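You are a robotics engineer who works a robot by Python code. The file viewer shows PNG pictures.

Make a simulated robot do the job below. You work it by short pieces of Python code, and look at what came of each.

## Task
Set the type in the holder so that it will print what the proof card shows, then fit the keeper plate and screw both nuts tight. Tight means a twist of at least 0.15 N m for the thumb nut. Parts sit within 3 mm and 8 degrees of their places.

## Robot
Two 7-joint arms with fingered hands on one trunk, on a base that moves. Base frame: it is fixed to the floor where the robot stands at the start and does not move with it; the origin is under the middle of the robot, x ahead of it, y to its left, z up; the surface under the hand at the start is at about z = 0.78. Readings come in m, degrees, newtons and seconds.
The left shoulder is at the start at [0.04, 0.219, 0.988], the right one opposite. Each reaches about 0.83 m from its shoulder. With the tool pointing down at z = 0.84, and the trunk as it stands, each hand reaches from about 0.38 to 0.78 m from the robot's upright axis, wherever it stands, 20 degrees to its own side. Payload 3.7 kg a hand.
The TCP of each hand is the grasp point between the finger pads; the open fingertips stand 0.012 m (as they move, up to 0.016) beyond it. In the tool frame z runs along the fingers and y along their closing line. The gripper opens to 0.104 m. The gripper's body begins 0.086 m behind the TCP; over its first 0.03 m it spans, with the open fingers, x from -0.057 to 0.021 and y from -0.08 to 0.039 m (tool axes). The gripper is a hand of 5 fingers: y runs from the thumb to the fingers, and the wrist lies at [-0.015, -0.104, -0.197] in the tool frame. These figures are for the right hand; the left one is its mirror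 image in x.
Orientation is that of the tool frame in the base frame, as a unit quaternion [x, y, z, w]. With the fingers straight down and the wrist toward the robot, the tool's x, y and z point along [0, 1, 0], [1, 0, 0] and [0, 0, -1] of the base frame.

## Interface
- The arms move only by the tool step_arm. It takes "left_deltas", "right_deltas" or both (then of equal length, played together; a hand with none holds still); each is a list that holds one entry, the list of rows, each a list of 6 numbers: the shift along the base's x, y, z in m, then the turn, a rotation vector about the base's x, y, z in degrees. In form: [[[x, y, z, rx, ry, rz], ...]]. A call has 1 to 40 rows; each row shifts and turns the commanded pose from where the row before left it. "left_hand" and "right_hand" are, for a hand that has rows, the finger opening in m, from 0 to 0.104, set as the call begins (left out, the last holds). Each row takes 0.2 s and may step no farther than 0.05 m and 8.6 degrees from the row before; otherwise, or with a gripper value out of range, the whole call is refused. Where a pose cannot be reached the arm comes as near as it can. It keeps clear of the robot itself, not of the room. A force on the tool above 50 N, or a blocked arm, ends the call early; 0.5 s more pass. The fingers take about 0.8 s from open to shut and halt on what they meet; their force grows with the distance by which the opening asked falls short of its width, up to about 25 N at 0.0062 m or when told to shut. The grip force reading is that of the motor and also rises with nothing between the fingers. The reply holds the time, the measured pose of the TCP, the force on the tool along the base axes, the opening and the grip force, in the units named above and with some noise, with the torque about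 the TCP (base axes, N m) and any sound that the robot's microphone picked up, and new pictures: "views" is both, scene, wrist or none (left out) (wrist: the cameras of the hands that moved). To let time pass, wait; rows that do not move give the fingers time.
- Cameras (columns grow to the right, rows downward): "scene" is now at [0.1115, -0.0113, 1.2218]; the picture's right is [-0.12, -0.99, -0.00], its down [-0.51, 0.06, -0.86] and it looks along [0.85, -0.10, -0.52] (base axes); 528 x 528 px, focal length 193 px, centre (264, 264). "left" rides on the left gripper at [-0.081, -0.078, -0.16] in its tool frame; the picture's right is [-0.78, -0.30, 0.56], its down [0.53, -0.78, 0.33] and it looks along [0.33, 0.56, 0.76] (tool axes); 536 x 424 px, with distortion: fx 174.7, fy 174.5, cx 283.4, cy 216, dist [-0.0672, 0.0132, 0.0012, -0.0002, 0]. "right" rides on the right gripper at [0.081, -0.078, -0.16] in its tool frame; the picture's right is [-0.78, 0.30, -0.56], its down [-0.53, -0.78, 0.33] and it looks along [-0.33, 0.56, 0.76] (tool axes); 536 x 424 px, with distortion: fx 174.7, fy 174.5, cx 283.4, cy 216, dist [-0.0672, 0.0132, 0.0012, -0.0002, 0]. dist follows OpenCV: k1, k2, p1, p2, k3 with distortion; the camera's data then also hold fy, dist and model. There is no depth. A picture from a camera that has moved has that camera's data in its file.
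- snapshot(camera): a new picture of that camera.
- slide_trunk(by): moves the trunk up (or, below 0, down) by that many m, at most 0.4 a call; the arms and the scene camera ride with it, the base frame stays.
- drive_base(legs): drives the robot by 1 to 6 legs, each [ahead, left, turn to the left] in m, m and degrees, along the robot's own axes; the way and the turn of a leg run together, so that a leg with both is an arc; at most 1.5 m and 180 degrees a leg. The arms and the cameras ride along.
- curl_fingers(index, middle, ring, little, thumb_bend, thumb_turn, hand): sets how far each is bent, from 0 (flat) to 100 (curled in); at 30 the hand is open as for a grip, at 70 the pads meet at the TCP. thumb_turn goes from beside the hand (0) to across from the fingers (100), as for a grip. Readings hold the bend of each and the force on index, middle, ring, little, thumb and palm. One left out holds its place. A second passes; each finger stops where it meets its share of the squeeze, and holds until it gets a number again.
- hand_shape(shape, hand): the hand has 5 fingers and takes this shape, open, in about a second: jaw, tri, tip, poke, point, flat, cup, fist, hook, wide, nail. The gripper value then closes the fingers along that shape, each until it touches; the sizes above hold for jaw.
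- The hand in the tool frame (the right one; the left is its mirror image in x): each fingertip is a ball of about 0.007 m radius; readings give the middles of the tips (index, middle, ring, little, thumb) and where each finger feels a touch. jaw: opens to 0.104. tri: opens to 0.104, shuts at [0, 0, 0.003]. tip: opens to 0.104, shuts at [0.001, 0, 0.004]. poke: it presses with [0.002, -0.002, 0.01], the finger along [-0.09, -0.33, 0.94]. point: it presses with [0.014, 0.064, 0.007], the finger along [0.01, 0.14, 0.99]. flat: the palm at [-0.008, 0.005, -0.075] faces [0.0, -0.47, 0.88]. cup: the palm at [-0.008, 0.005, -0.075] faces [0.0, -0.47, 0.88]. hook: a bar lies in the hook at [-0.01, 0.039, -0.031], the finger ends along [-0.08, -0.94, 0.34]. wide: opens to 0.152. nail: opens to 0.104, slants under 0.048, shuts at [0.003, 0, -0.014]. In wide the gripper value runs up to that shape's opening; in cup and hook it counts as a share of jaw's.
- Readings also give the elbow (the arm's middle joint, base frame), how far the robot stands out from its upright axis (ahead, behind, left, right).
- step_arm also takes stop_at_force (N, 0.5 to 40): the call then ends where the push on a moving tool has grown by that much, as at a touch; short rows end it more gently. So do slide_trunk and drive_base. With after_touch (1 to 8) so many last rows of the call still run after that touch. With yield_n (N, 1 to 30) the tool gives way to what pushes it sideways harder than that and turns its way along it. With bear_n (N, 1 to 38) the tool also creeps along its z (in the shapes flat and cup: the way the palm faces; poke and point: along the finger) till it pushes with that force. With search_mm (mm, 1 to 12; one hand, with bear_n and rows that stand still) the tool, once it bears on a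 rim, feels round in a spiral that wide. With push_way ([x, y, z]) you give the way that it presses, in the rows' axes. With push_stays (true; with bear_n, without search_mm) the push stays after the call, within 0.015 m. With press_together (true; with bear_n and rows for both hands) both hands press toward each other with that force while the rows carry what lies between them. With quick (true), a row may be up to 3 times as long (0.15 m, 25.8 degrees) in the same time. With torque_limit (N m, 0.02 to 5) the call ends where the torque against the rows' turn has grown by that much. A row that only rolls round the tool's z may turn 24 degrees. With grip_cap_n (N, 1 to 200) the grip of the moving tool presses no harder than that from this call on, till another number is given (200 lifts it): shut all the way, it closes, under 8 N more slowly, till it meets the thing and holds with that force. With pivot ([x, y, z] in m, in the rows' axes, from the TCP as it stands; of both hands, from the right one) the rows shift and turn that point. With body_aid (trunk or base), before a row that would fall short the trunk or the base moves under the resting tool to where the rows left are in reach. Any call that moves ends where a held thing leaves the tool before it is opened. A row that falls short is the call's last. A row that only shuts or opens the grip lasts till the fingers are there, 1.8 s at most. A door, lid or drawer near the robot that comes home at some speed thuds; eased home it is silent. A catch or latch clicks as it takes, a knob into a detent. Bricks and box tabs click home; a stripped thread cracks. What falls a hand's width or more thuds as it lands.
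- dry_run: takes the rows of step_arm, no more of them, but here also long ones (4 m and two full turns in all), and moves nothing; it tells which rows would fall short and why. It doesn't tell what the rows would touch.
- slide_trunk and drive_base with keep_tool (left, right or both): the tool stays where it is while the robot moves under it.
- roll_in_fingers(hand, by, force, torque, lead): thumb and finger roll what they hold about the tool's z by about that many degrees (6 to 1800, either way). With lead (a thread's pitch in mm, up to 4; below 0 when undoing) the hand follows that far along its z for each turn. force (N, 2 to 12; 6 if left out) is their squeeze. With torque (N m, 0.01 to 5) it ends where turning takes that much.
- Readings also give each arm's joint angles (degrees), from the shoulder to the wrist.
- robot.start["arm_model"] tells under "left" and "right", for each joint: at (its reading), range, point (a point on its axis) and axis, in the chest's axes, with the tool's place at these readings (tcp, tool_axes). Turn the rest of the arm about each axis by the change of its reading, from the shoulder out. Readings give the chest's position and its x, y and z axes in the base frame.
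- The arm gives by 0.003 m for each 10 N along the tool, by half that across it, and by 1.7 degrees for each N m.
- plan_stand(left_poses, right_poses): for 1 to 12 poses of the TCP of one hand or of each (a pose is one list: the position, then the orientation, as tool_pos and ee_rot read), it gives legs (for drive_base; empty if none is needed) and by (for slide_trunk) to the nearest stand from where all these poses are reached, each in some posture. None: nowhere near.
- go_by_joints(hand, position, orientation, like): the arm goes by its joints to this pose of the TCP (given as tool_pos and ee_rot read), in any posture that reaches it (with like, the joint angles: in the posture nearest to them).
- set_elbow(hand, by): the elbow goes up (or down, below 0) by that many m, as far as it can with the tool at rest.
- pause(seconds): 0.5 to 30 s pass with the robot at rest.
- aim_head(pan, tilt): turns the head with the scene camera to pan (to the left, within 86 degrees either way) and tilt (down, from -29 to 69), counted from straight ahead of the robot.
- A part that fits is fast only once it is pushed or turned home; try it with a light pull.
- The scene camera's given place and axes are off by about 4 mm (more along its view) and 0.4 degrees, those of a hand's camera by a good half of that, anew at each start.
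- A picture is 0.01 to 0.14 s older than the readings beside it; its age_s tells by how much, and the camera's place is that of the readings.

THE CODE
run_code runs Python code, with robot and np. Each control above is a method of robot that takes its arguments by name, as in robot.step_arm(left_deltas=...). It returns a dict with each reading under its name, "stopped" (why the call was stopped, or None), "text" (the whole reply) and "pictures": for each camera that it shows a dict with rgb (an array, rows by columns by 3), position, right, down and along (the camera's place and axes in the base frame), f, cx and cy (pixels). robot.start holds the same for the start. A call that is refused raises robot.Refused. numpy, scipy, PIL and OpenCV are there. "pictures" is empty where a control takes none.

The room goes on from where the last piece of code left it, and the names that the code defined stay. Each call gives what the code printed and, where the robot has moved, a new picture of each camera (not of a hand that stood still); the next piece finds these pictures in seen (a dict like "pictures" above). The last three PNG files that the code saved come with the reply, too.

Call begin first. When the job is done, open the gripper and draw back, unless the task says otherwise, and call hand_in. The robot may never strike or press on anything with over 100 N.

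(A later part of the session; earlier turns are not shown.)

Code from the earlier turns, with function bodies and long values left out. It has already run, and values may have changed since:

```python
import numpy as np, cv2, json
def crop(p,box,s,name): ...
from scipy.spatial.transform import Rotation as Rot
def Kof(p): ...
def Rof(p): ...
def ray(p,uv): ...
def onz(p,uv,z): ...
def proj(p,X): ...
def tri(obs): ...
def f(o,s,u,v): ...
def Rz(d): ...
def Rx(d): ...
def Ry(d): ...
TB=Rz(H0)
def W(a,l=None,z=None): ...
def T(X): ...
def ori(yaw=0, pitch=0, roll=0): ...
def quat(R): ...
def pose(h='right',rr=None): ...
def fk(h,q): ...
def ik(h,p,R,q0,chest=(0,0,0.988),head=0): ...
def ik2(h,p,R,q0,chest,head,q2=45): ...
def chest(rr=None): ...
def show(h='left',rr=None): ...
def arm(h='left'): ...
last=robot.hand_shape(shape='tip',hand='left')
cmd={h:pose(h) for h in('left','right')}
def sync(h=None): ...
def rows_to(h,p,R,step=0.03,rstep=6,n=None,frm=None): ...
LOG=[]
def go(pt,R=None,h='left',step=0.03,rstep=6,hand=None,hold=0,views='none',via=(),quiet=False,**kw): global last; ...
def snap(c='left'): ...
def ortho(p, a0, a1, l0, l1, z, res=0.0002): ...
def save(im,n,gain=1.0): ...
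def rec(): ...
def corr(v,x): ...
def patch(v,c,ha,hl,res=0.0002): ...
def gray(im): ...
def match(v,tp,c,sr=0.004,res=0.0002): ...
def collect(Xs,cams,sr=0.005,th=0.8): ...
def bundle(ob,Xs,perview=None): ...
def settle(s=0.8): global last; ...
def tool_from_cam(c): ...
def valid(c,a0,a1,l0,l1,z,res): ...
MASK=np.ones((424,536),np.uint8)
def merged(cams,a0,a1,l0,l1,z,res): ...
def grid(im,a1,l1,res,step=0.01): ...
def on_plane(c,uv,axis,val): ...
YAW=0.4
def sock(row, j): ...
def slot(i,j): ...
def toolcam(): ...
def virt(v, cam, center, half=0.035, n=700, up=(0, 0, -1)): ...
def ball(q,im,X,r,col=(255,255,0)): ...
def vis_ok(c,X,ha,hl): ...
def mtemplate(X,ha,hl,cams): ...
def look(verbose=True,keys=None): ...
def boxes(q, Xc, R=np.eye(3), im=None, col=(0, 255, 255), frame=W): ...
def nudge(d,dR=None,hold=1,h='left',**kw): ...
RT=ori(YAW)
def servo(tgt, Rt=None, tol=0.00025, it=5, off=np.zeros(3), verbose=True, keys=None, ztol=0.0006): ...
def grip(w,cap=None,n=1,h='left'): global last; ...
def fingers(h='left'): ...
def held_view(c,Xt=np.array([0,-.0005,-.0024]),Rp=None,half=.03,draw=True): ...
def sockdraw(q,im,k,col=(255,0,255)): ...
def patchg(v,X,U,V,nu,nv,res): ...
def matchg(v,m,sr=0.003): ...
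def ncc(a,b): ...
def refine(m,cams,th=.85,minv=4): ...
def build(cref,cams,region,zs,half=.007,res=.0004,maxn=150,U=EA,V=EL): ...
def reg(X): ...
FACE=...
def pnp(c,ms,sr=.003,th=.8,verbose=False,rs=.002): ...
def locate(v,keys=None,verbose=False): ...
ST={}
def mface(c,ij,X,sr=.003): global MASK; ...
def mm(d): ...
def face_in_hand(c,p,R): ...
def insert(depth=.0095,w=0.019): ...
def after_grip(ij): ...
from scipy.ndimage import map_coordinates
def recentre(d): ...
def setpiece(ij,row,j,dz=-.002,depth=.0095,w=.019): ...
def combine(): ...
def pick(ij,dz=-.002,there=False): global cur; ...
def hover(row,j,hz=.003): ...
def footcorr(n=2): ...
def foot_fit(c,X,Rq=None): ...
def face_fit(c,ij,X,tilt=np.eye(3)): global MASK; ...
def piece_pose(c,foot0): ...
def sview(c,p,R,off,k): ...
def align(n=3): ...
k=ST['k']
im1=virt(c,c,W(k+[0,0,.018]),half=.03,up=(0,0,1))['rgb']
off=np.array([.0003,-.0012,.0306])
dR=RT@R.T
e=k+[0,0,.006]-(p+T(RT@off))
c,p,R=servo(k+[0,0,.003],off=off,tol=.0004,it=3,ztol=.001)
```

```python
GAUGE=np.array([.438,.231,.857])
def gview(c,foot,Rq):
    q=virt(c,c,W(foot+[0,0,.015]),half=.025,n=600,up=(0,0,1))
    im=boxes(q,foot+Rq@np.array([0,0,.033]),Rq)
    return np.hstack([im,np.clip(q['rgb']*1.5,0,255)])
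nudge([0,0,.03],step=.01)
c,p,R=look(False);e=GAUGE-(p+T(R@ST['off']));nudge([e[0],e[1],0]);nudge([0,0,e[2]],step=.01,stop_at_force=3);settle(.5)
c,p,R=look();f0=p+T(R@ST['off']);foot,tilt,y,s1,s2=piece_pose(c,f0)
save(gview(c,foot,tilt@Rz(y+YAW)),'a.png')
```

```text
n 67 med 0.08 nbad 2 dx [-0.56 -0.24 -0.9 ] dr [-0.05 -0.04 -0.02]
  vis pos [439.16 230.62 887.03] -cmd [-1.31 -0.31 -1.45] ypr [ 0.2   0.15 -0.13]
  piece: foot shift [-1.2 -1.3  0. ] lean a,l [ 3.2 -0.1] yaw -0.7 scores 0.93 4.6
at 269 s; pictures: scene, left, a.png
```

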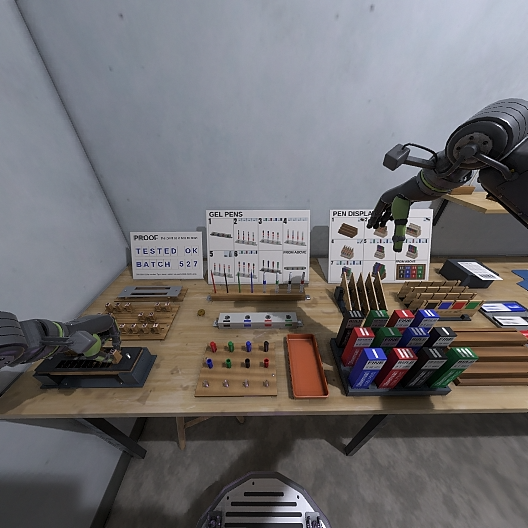

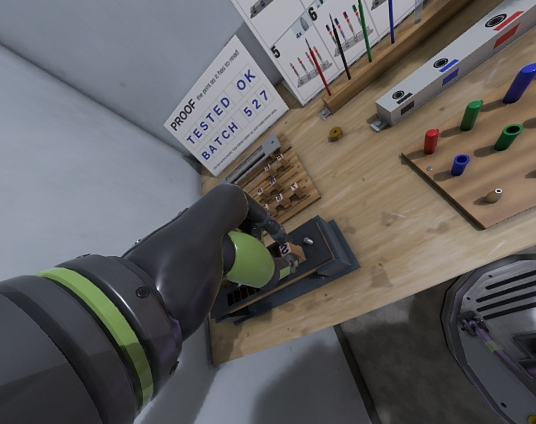

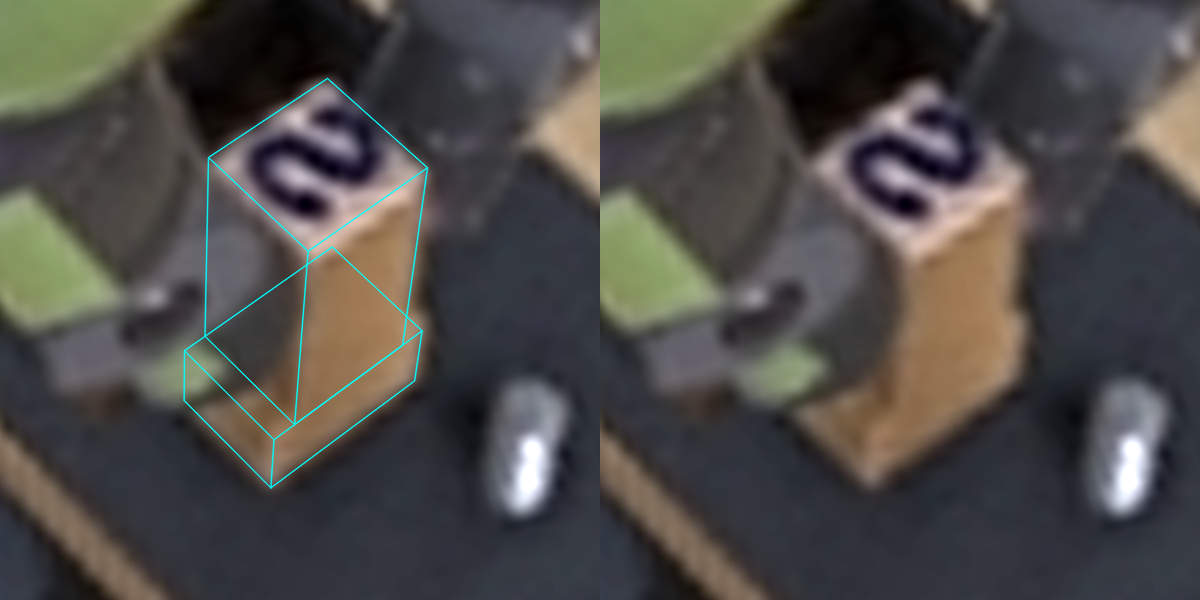

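```python
def foot_fit(c,X,Rq=None):
    Rq=Rz(YAW) if Rq is None else Rq
    rgb=c['rgb'].astype(np.float32);ch=np.clip(rgb[:,:,0]-0.6*rgb[:,:,2],0,None)**.8
    ha,hl=.0090,.0060;g=.0006
    t=np.linspace(0,1,12)[:,None]
    E=[(np.array([-ha+.001,-hl,0])*(1-t)+np.array([ha-.001,-hl,0])*t,np.array([0,-1.,0]),1.),
       (np.array([-ha,-hl+.0008,0])*(1-t)+np.array([-ha,-hl+.007,0])*t,np.array([-1.,0,0]),.8),
       (np.array([ha,-hl,.001])*(1-t)+np.array([ha,-hl,.007])*t,np.array([.7,-.7,0]),.5)]
    ds=np.arange(-.003,.00301,.0001);DA,DL=np.meshgrid(ds,ds,indexing='ij');D=np.stack([DA.ravel(),DL.ravel(),0*DA.ravel()],1)
    sc=0
    for P_,n,w in E:
        Q=X+D[:,None]+(P_@Rq.T)[None]
        a=proj(c,W((Q-n*g).reshape(-1,3)));b=proj(c,W((Q+n*g).reshape(-1,3)))
        sc=sc+w*(map_coordinates(ch,a[:,::-1].T,order=3)-map_coordinates(ch,b[:,::-1].T,order=3)).reshape(len(D),-1).mean(1)
    i=sc.argmax();return D[i],float(sc[i])
def gauge():
    for i in range(2):
        c,p,R=look(False);f0=p+T(R@ST['off'])
        foot,tilt,y,s1,s2=piece_pose(c,f0);assert s1>.8 and s2>8 and np.abs(foot-f0).max()<.0029
        ST['off']=R.T@W(foot-p);ST['R']=R;ST['g']=gview(c,foot,tilt@Rz(y+YAW))
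        rv=Rot.from_matrix(tilt).as_rotvec(degrees=True)
        if i==1 or(abs(y)<1.8 and np.abs(rv).max()<2.): break
        corr_=np.clip([-rv[0]*.85,-rv[1]*.85,-y*.9],-6,6)
        dR=Rot.from_rotvec(W(corr_),degrees=True).as_matrix()
        nudge(GAUGE-(p+T(dR@R@ST['off'])),dR,rstep=3);settle(.5)
    return c,p,R
def over_socket(k,p,R,hz=.003):
    ST['k']=k;off=ST['off'];f_=p+T(R@off);p0=T(cmd['left'][0]);up=k+[0,0,.036]-f_
    go(p0+up,via=[p0+[0,0,up[2]]],hold=1,quiet=True);assert not last['stopped'];settle(.5)
    c,p,R=look(False);e=k+[0,0,.036]-(p+T(R@off));assert np.abs(e).max()<.008,e
    nudge([e[0],e[1],0],hold=0);nudge([0,0,e[2]-.036+hz+.001],step=.01,stop_at_force=3);assert not last['stopped'],last['stopped']
    settle(.5);recentre(np.zeros(3))
c,p,R=gauge();over_socket(sock(0,6),p,R)
insert();combine()
```

```text
piece: foot shift [-1.  -1.1  0. ] lean a,l [ 2.9 -0.4] yaw -1.0 scores 0.93 22.3
  piece: foot shift [-0.1  0.   0. ] lean a,l [0.5 0.2] yaw -0.6 scores 0.93 22.4
  foot - socket [-0.2  -0.03  3.08]
  inserted [ 0.08 -0.41 -9.77] face [0.3  0.15 0.  ] F [-0.8 -0.4  0.9] stop False
  open 0.0192 [0.0, 0.0, 0.0, 0.0, 0.0, 0.1]
  seated [ 0.13 -0.18  0.  ] 0.96
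at 284 s; pictures: scene, left, d.png
```

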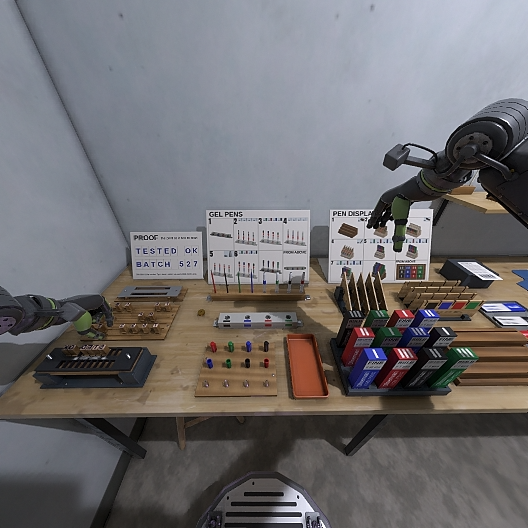

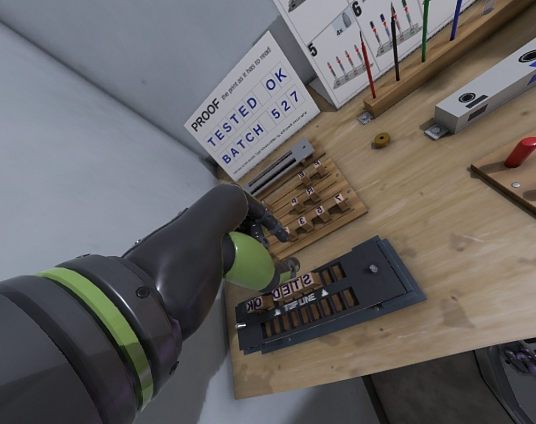

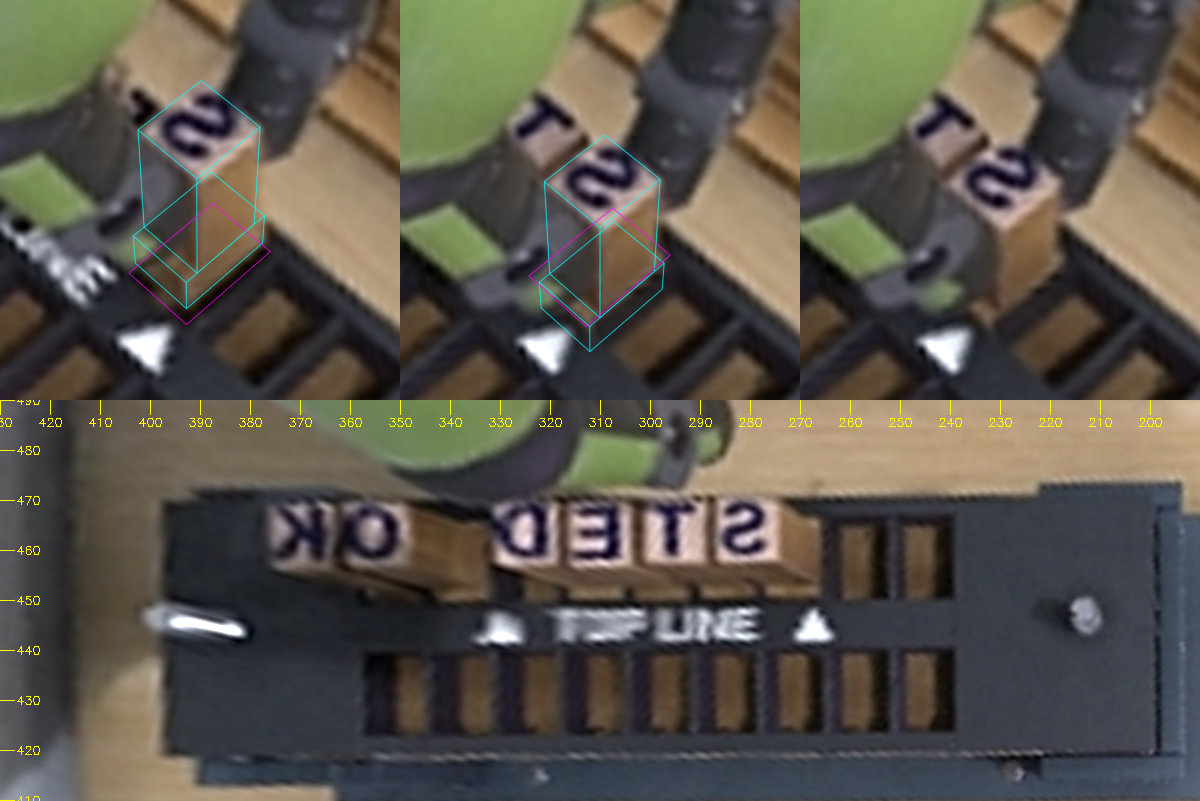

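```python
GA=0.0
def to_gauge():
    p0=T(cmd['left'][0]);zt=.915
    go([GAUGE[0],GAUGE[1],zt],via=[[p0[0],p0[1],zt]],hold=0,quiet=True);assert not last['stopped'],last['stopped']
    go(GAUGE+[0,0,.0306],step=.012,stop_at_force=3,hold=1,quiet=True);assert not last['stopped'],last['stopped']
    settle(.5);c,p,R=look(False);e=GAUGE-(p+T(R@ST['off']))
    if np.abs(e).max()>.002: nudge(e);settle(.5)
def setpiece(ij,row,j,dz=-.002,depth=.0095,w=.019):
    p0=T(cmd['left'][0]);go([p0[0]+.01,p0[1],max(p0[2],.9)],RT,quiet=True)
    pick(ij,dz);to_gauge();c,p,R=gauge();over_socket(sock(row,j),p,R);insert(depth,w);combine()
setpiece((0,5),0,7)
```

```text
face E [-0.04  0.07  0.  ] 0.95
  pregrasp err [0.16 0.16 0.26] tips [0.0001, 0.0183, 0.0046] [0.0005, -0.0189, 0.0031] elbow [0.273 0.357 0.979]
  w 0.0072 g 7.7 ff [7.4, 0.0, 0.0, 0.0, 7.5, 0.0] tips [-0.0014, 0.0102, 0.004] [-0.0001, -0.013, 0.003] F [ 0.4 -0.4 -0.3] {'left_touch': [[-0.0009, 0.0051, 0.0038], None, None, None, [-0.0001, -0.0079, 0.0029]]}
  face after grip [-1.29 -0.16  0.  ] 0.95
  piece: foot shift [-0.9 -0.2  0. ] lean a,l [0.4 0.2] yaw -1.0 scores 0.96 22.3
  foot - socket [-0.03 -0.55  3.68]
  inserted [  0.26  -0.41 -10.29] face [ 0.39 -0.05  0.  ] F [-0.2 -0.5 -0.1] stop False
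  open 0.0213 [0.1, 0.0, 0.0, 0.0, 0.0, 0.0]
  seated [-0.09 -0.92  0.  ] 0.95
at 312 s; pictures: scene, left, d.png
```

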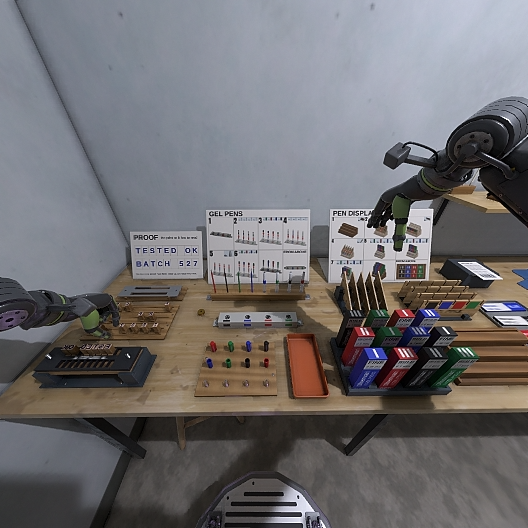

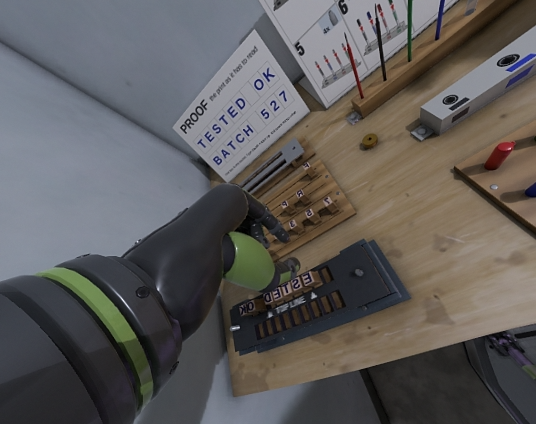

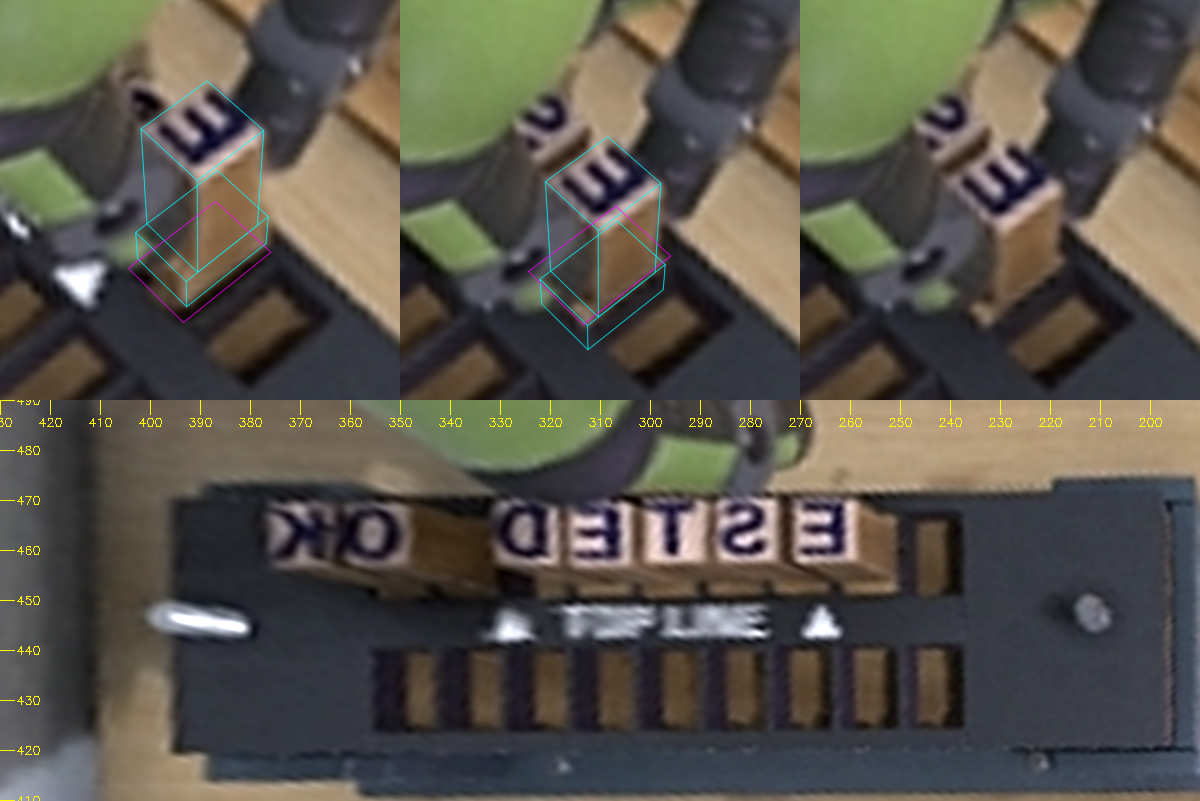

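```python
setpiece((2,1),0,8);arm()
```

```text
face T [ 0.43 -0.06  0.  ] 0.96
  pregrasp err [0.17 0.3  0.16] tips [-0.0009, 0.017, 0.0041] [0.0005, -0.019, 0.0037] elbow [0.166 0.412 1.054]
  w 0.0112 g 7.5 ff [5.9, 0.1, 0.0, 0.1, 5.8, 0.0] tips [-0.0011, 0.0111, 0.0038] [0.0002, -0.0132, 0.0023] F [ 0.8 -0.2  0.2] {'left_touch': [[-0.001, 0.0061, 0.0044], None, None, None, [0.0004, -0.0073, 0.003]]}
  face after grip [ 0.39 -0.11  0.  ] 0.96
  piece: foot shift [-0.3  0.2  0. ] lean a,l [ 2.3 -0.6] yaw -0.5 scores 0.95 25.1
  piece: foot shift [-0.3 -0.5  0. ] lean a,l [0.6 0.4] yaw 0.9 scores 0.95 24.8
  foot - socket [0.16 0.31 3.27]
  inserted [ 0.06  0.25 -9.22] face [-0.05  0.49  0.  ] F [-0.6  0.2  0.3] stop False
  open 0.0175 [0.0, 0.1, 0.1, 0.0, 0.0, 0.0]
  seated [ 0.06 -0.9   0.  ] 0.97
q [45.0, 93.4, -45.0, 127.0, 66.6, -57.6, 43.5] elbow [0.135 0.418 1.102] chest [-0.0045, -0.1442, 1.0857]
at 340 s; pictures: scene, left, d.png
```

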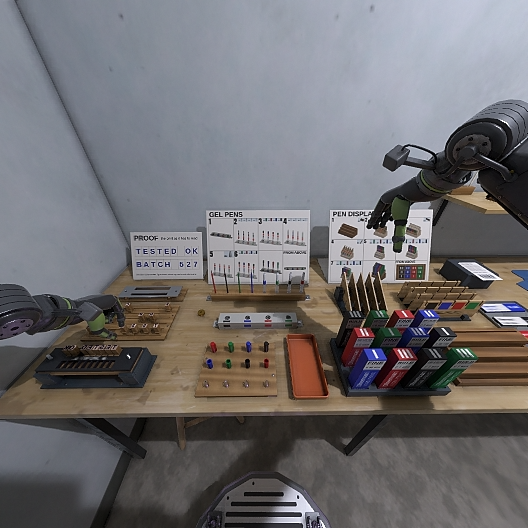

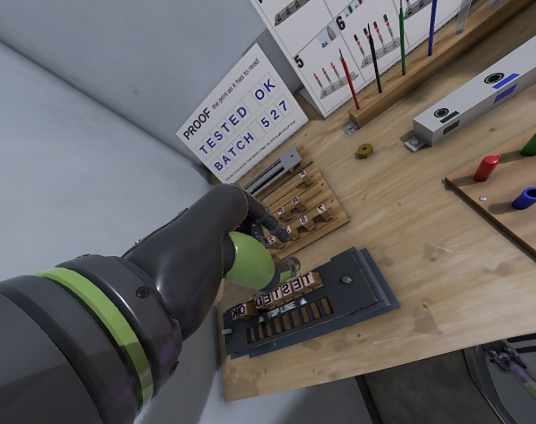

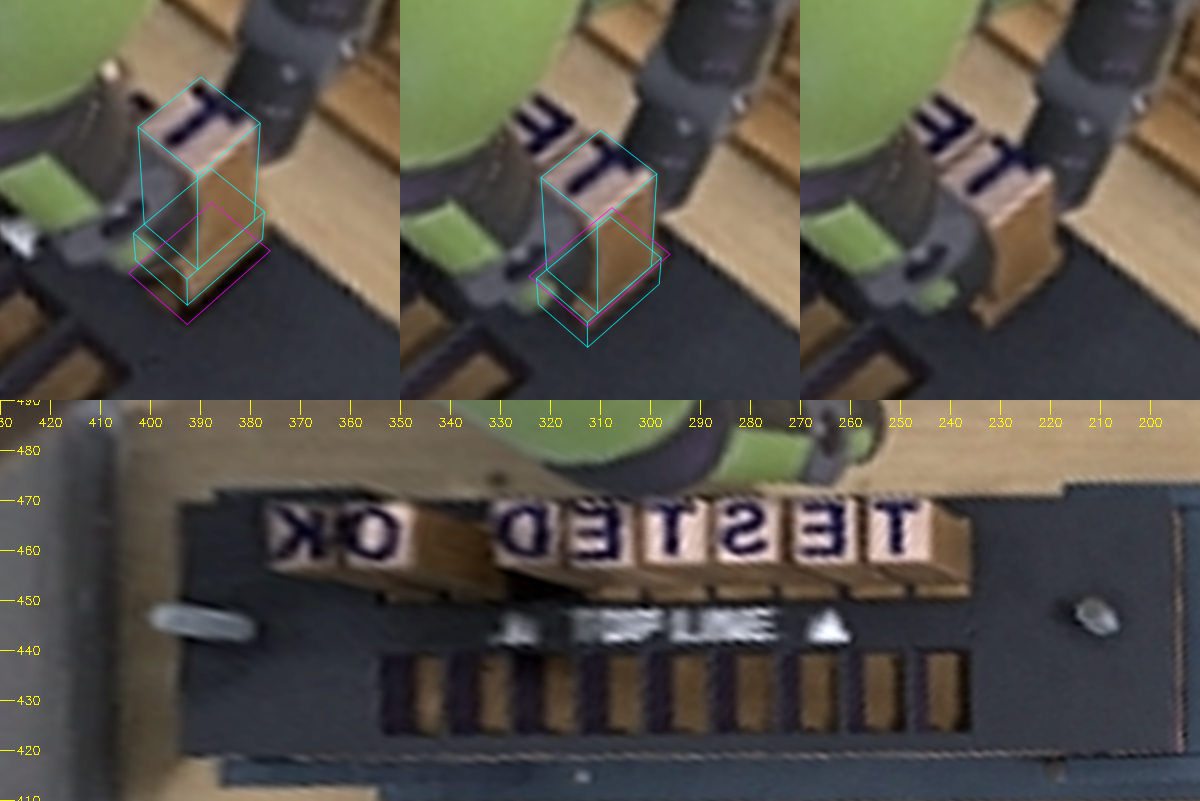

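```python
FR=dict(dz=-.001,depth=.0085,w=.016)
setpiece((2,6),1,0,**FR);arm()
```

```text
face 7 [0.15 0.   0.  ] 0.91
  pregrasp err [-0.22 -0.02  0.63] tips [-0.0008, 0.018, 0.0031] [0.0002, -0.0192, 0.0032] elbow [0.22  0.391 0.999]
  w 0.0093 g 7.8 ff [7.1, 0.0, 0.0, 0.1, 7.0, 0.1] tips [-0.0013, 0.0112, 0.0037] [-0.0002, -0.0128, 0.0032] F [ 0.4 -0.4  0.1] {'left_touch': [[-0.001, 0.0058, 0.0042], None, None, None, [-0.0002, -0.0068, 0.0028]]}
  face after grip [0.56 0.35 0.  ] 0.95
  piece: foot shift [-0.1 -0.9  0. ] lean a,l [2.1 0.8] yaw 0.3 scores 0.95 24.6
  piece: foot shift [-0.4  0.6  0. ] lean a,l [-0. -0.] yaw -0.6 scores 0.95 24.9
  foot - socket [-0.07  0.29  3.71]
  inserted [-0.17  1.11 -7.42] face [-0.1  -0.03  0.  ] F [ 0.8 -0.   0.3] stop False
  open 0.0158 [0.0, 0.1, 0.1, 0.0, 0.1, 0.1]
  seated [-0.57 -0.59  0.  ] 0.97
q [45.8, 109.8, -55.2, 114.1, 91.2, -39.7, 12.0] elbow [0.066 0.403 1.158] chest [-0.0041, -0.1437, 1.0828]
at 366 s; pictures: scene, left, d.png
```

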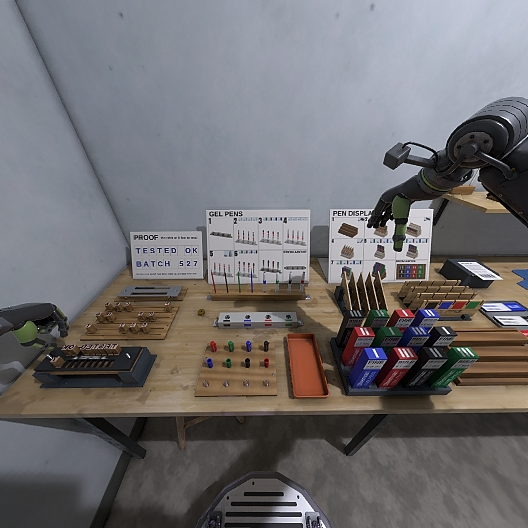

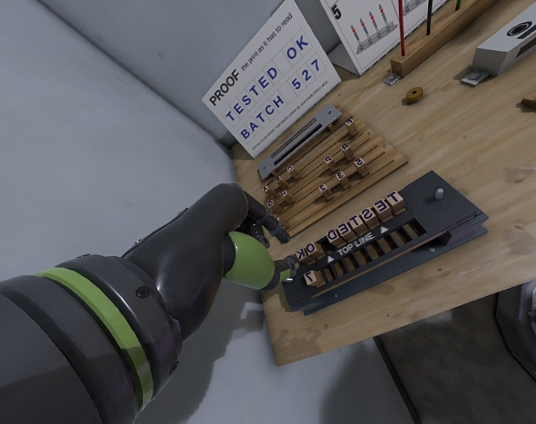

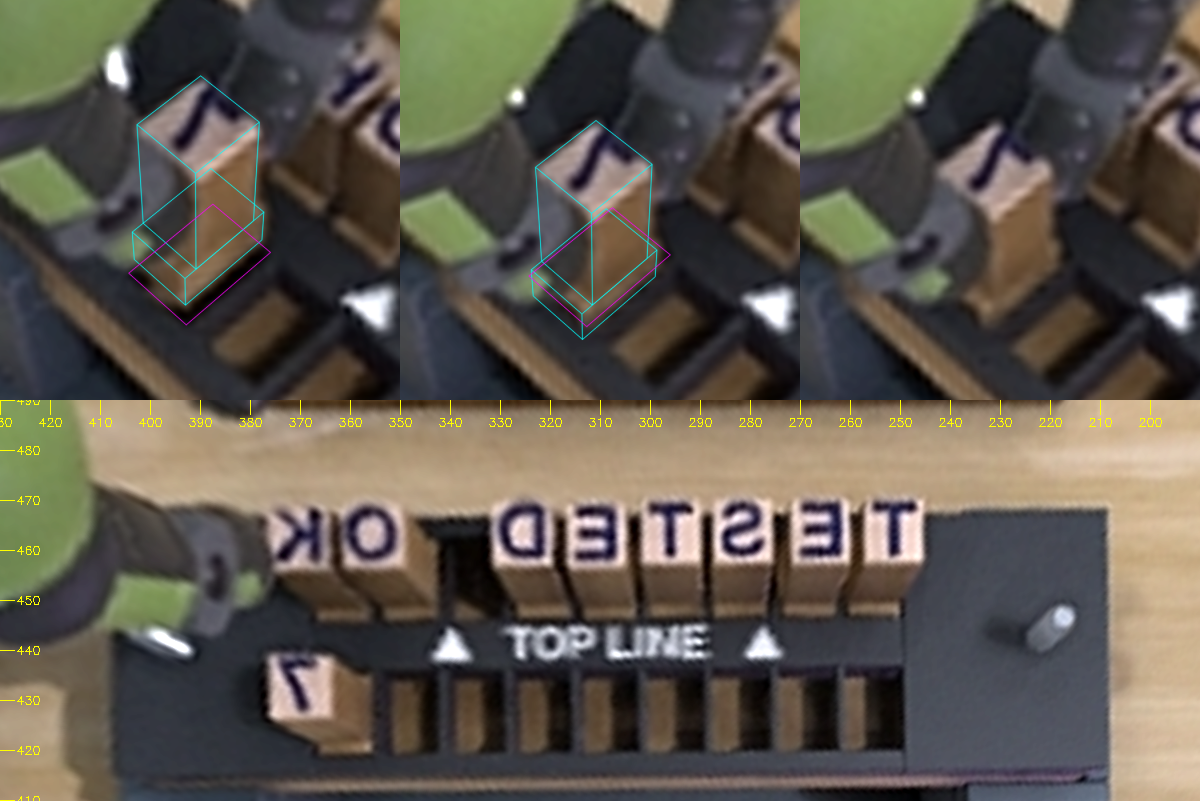

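```python
setpiece((2,3),1,1,**FR);arm()
```

```text
face 2 [0.23 0.12 0.  ] 0.95
  pregrasp err [-0.2   0.45  0.3 ] tips [-0.0008, 0.0181, 0.0026] [0.0002, -0.0188, 0.0026] elbow [0.18  0.409 1.036]
  w 0.0131 g 7.1 ff [4.6, 0.0, 0.1, 0.1, 4.7, 0.0] tips [-0.0013, 0.0124, 0.0029] [0.0001, -0.0109, 0.0028] F [-0.5 -0.2  0.2] {'left_touch': [[-0.0008, 0.0081, 0.0035], None, None, None, [-0.0002, -0.0051, 0.0024]]}
  face after grip [2.84 0.56 0.  ] 0.93
  piece: foot shift [1.8 0.8 0. ] lean a,l [1.9 0.4] yaw -1.6 scores 0.94 22.8
  foot - socket [0.09 0.01 4.1 ]
  inserted [ 0.34  0.38 -8.74] face [ 1.45 -0.09  0.  ] F [ 1.8 -0.1  0.7] stop False
  open 0.0151 [0.2, 0.1, 0.0, 0.0, 0.1, 0.0]
  seated [-1.23 -0.18  0.  ] 0.29
q [46.5, 108.3, -54.1, 116.1, 88.3, -43.2, 17.5] elbow [0.073 0.405 1.153] chest [-0.0041, -0.1435, 1.0828]
at 390 s; pictures: scene, left, d.png
```

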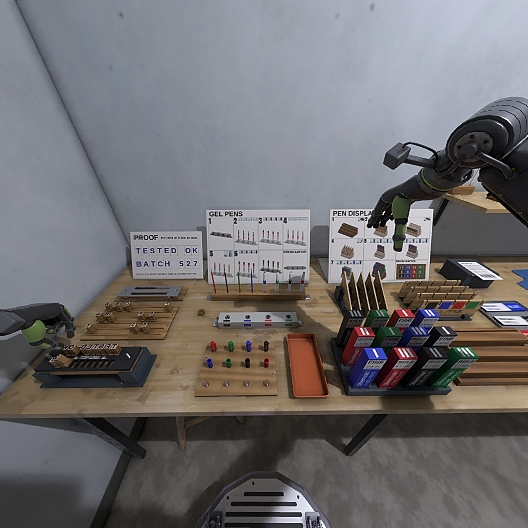

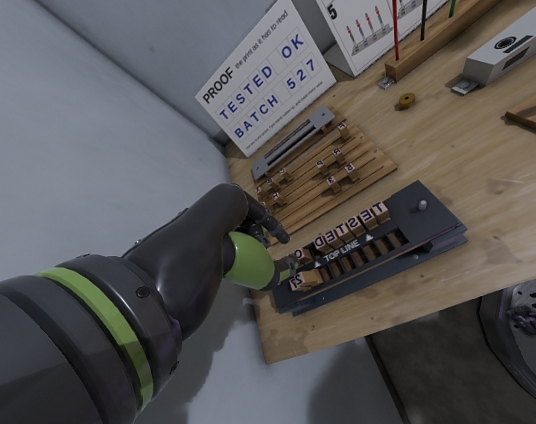

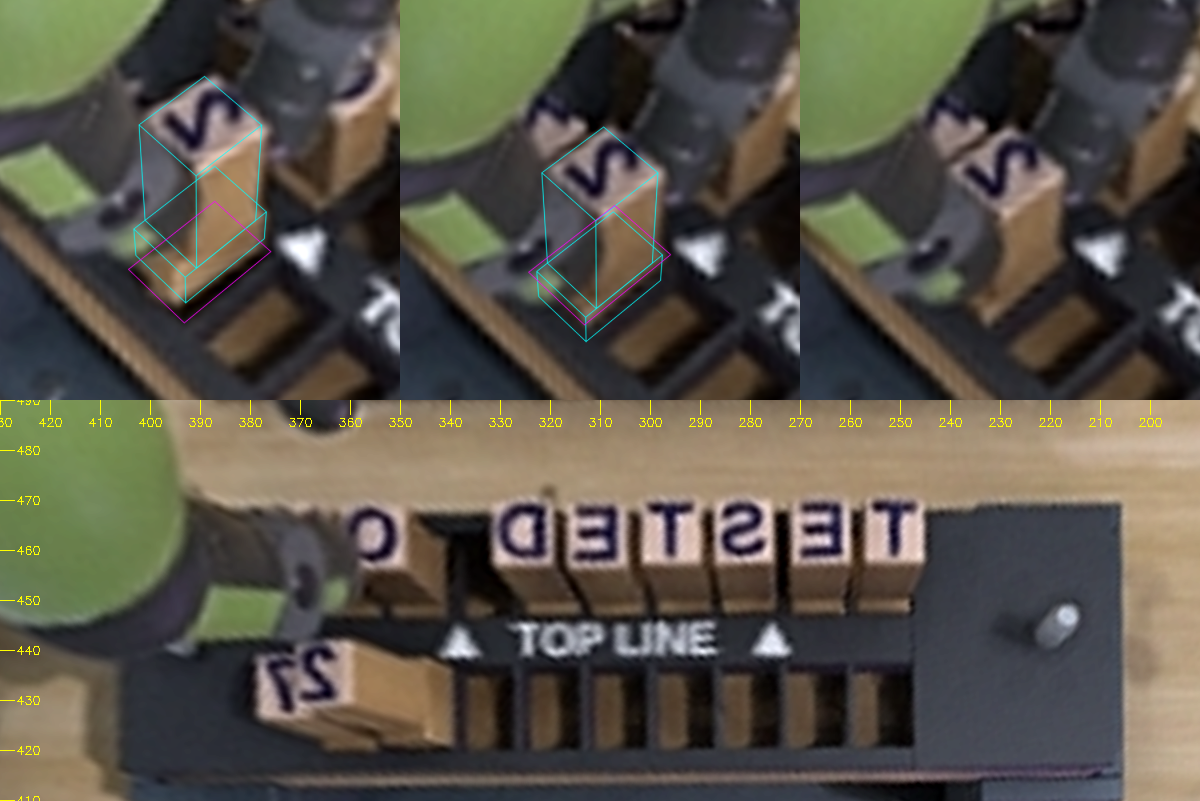

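```python
fingers();print([l for l in LOG[-2].split('\n') if 'force' in l and 'left' in l or 'sound' in l or 'stopped' in l])
ims=[];CV=[]
tgt=np.array([.434,.358,.857])
nudge([0,0,.015])
for pt,o in [([.50,.36,.915],(0,0,0)),([.53,.41,.915],(0,0,0)),([.47,.41,.925],(0,0,0))]:
    go(pt,ori(*o),quiet=True);settle(.5);c,p,R=look(False);CV.append(c)
    q=virt(c,c,W(tgt),half=.03,n=500,up=TB[:,0]*.3+[0,0,1]);im=np.clip(q['rgb']*1.5,0,255).astype(np.uint8)
    for j in(0,1): sockdraw(q,im,sock(1,j))
    ims.append(im)
    print(face_fit(c,(2,3),[.4345,.364,.872]),face_fit(c,(2,6),[.4335,.372,.868]))
save(np.hstack(ims),'a.png')
```

```text
w 0.0168 g 0.0 ff [0.0, 0.0, 0.0, 0.1, 0.0, 0.0] tips [0.0001, 0.0154, 0.0037] [0.0005, -0.0145, 0.0037] F [ 0.5  0.3 -0.8] {}
['left_contact_force: [0.1, -0.2, 0.4]', 'left_grasp_force: 0.1', 'left_finger forces: [0.1, 0.0, 0.1, 0.0, 0.1, 0.1]']
(array([0.4339, 0.3639, 0.872 ]), -1.0927469026551304, np.float64(0.928233802318573)) (array([0.4331, 0.3736, 0.868 ]), 2.628999632217691, np.float64(0.8146307468414307))
(array([0.4335, 0.3633, 0.872 ]), -1.0886026884596263, np.float64(0.964939534664154)) (array([0.433 , 0.3732, 0.868 ]), 1.8284050799055789, np.float64(0.7348848581314087))
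(array([0.4344, 0.3632, 0.872 ]), 0.44210763995287994, np.float64(0.9616131782531738)) (array([0.433 , 0.3732, 0.868 ]), 0.2341754662982255, np.float64(0.8004137873649597))
at 395 s; pictures: scene, left, a.png
```

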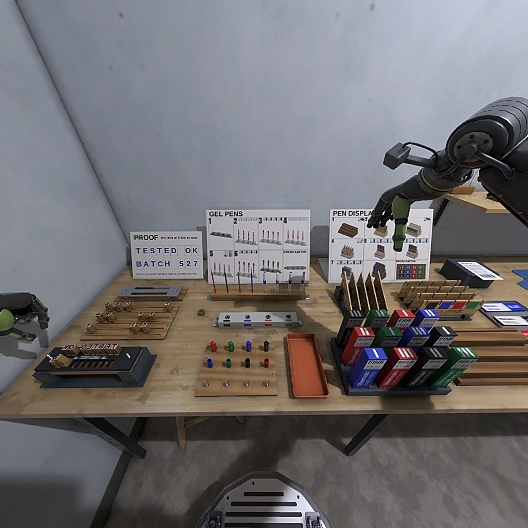

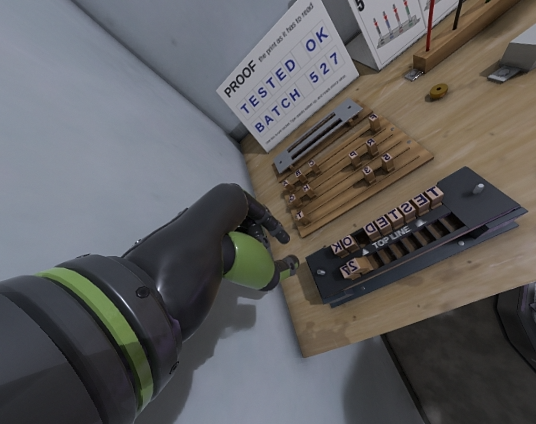

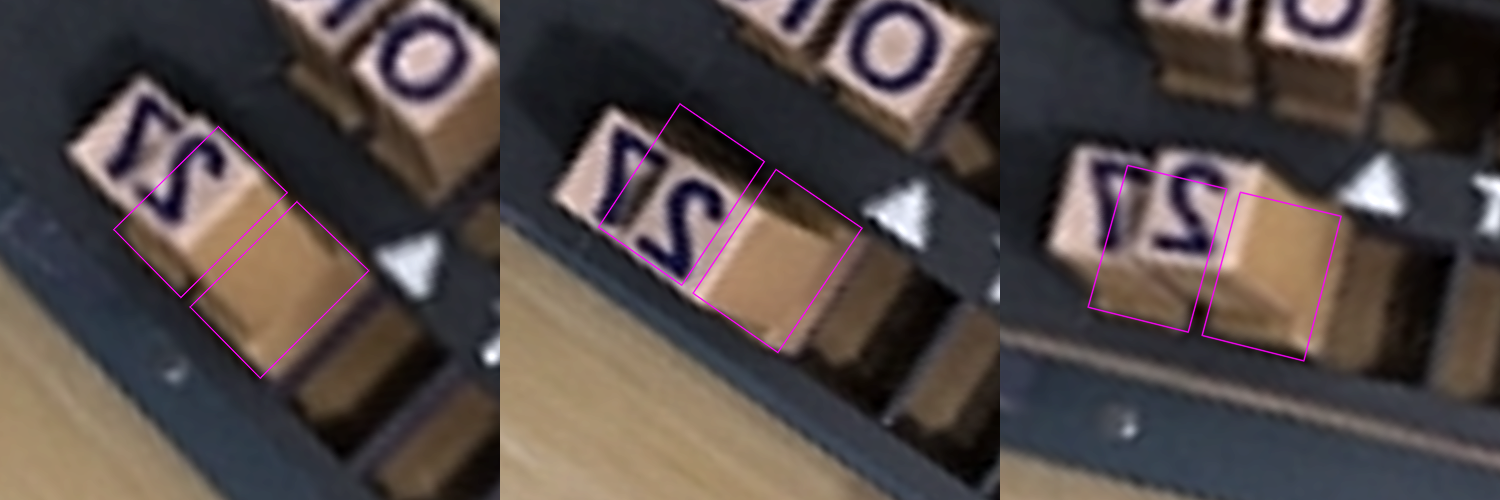

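```python
tl=Rx(-14)
obs=[]
for c in CV:
    X,y,sc=face_fit(c,(2,3),[.4337,.3628,.8748],tl);print(X,round(y,1),round(sc,2));obs.append((c,proj(c,W(X))[0]))
F2,e=tri(obs);F2=T(F2);print(F2,e)
axis=tl[:,2];print(axis)
Rg=ori(YAW,0,-8)
ballc=F2-axis*.0055+[0,-.0005,0]
G=ballc-T(Rg[:,2])*.0036;print(G)
go(G+[0,0,.028],Rg,hand=.019,hold=3,quiet=True);settle(.5);fingers()
c,p,R=servo(G+[.0003,0,.022],Rt=Rg,tol=.0004,it=3)
nudge([0,0,-.022],step=.004,stop_at_force=2);show();settle(.5);fingers()
c,p,R=look();print(mm(G-p),face_fit(c,(2,3),F2,tl))
q=virt(c,c,W(F2-axis*.012),half=.028,n=600,up=(0,0,1));save(np.hstack([boxes(q,F2,tl),np.clip(q['rgb']*1.5,0,255)]),'a.png')
```

```text
[0.4338 0.3629 0.8748] 1.6 0.96
[0.4339 0.3629 0.8748] 0.3 0.98
[0.4339 0.3629 0.8748] -0.0 0.98
[0.4339 0.3629 0.8747] [0.06446801243741583, 0.0225708350315518, 0.04538255507210583]
[0.     0.2419 0.9703]
[0.4339 0.3616 0.8729]
  w 0.0198 g 0.2 ff [0.1, 0.0, 0.0, 0.1, 0.0, 0.1] tips [0.0004, 0.0162, 0.0046] [0.0004, -0.0177, 0.0029] F [-0.2  0.7  0. ] {}
  servo 0 err [ 0.83 -0.53 -5.7 ] rot [-0.24 -0.33  0.2 ]
  servo 1 err [-0.26  0.35 -0.19] rot [ 0.3   0.15 -0.31]
left t 399.5 pos [0.4343 0.3612 0.8725] yaw/roll/pitch [ 0.7 -8.3  0.1] F [-0.2 -0.7  0.6] w 0.0198 g 0.0 stop None
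  w 0.0198 g 0.1 ff [0.1, 0.0, 0.0, 0.0, 0.0, 0.0] tips [0.0004, 0.0162, 0.0046] [0.0004, -0.0177, 0.0029] F [-0.1 -0.3 -0.1] {}
  n 69 med 0.1 nbad 1 dx [ 0.19  1.41 -1.33] dr [-0.01  0.04  0.02]
  vis pos [433.97 361.4  873.07] -cmd [-0.74  0.35 -0.15] ypr [ 0.67 -8.3   0.15]
[-0.08  0.19 -0.14] (array([0.4338, 0.3629, 0.8747]), -0.8334992043976668, np.float64(0.9258302450180054))
at 400 s; pictures: scene, left, a.png
```

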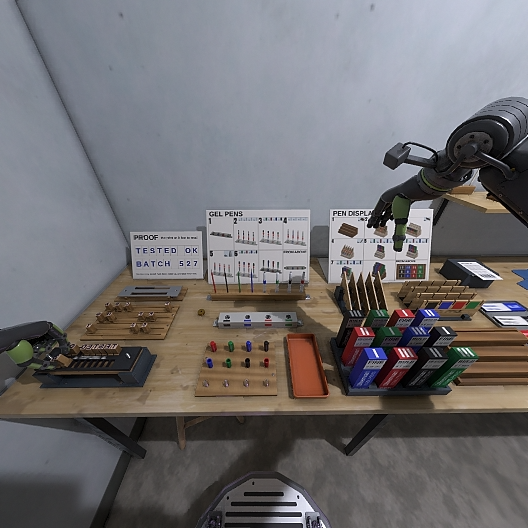

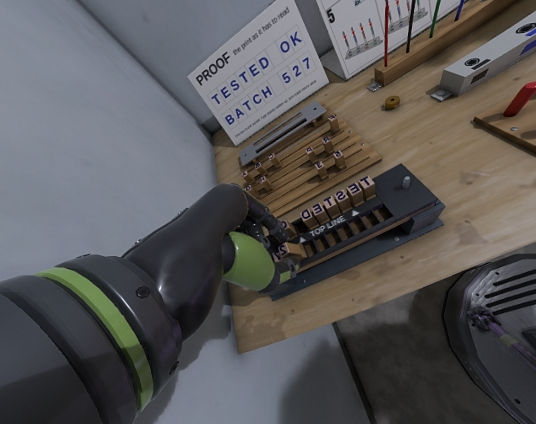

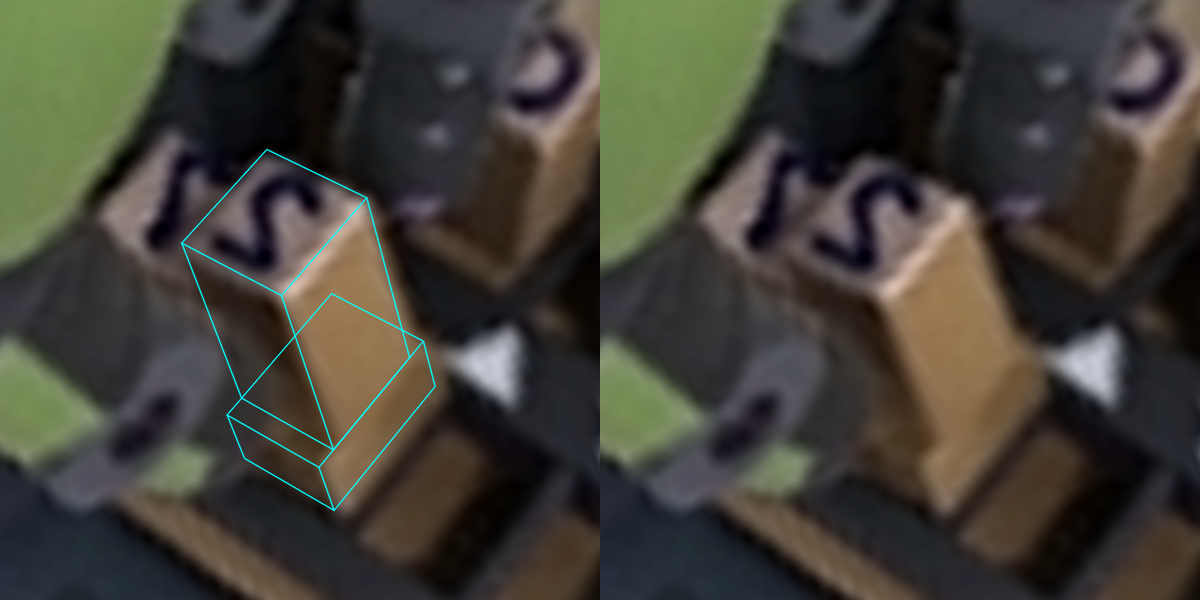

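```python
grip(0.0,cap=7.5);fingers();t=last['left_touch'];assert t[0] is not None and t[4] is not None
c,p,R=look(False);tl=Rx(-15)
X,y,sc=face_fit(c,(2,3),F2,tl);print(X,y,sc)
ST['ij']=(2,3);ST['off']=R.T@W(X-tl[:,2]*.033-p)
nudge([0,-.001,.012],step=.003,stop_at_force=3);print(last['stopped']);nudge([0,0,.03],step=.008);settle(.5);fingers()
p0=T(cmd['left'][0]);Rn=ori(YAW,0,7)
go([GAUGE[0],GAUGE[1]+.01,.92],Rn,hold=1);settle(.5)
c,p,R=look();e=GAUGE-(p+T(R@ST['off']));print(mm(e))
nudge([e[0],e[1],0]);nudge([0,0,e[2]],step=.01,stop_at_force=3);settle(.5)
c,p,R=gauge();save(ST['g'],'a.png')
print(mface(c,(2,6),np.r_[sock(1,0)[:2],.8683]))
```

```text
w 0.0113 g 7.4 ff [6.3, 0.0, 0.1, 0.0, 6.4, 0.1] tips [-0.0008, 0.0096, 0.0034] [-0.0002, -0.013, 0.0029] F [-0.4  0.5 -0.6] {'left_touch': [[-0.0003, 0.0062, 0.0041], None, None, None, [0.0, -0.0081, 0.0039]]}
[0.4338 0.3628 0.8747] -2.9764798485623825 0.9394710659980774
None
  w 0.0112 g 7.6 ff [6.4, 0.0, 0.0, 0.0, 6.4, 0.0] tips [-0.0015, 0.0106, 0.0035] [-0.0013, -0.0128, 0.0028] F [-0.5  0.9  0.4] {'left_touch': [[-0.0015, 0.0053, 0.004], None, None, None, [-0.0002, -0.0066, 0.0033]]}
left t 405.8 pos [0.4372 0.2396 0.9208] yaw/roll/pitch [ 0.3  7.  -0. ] F [ 0.1 -0.7  0. ] w 0.0112 g 7.0 stop None
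  n 69 med 0.11 nbad 3 dx [-0.55 -0.26 -0.15] dr [-0.05  0.02  0.01]
  vis pos [437.4  240.36 919.77] -cmd [-0.6  -0.64 -0.23] ypr [ 0.25  6.89 -0.17]
[  1.   -10.33 -31.73]
  piece: foot shift [ 0.4 -1.   0. ] lean a,l [0.7 1.7] yaw -2.9 scores 0.95 21.0
  piece: foot shift [-0.1  0.   0. ] lean a,l [ 0.1 -0. ] yaw 0.3 scores 0.95 23.6
(array([-0.0006, -0.0011,  0.    ]), 0.8413864970207214)
at 411 s; pictures: scene, left, a.png
```

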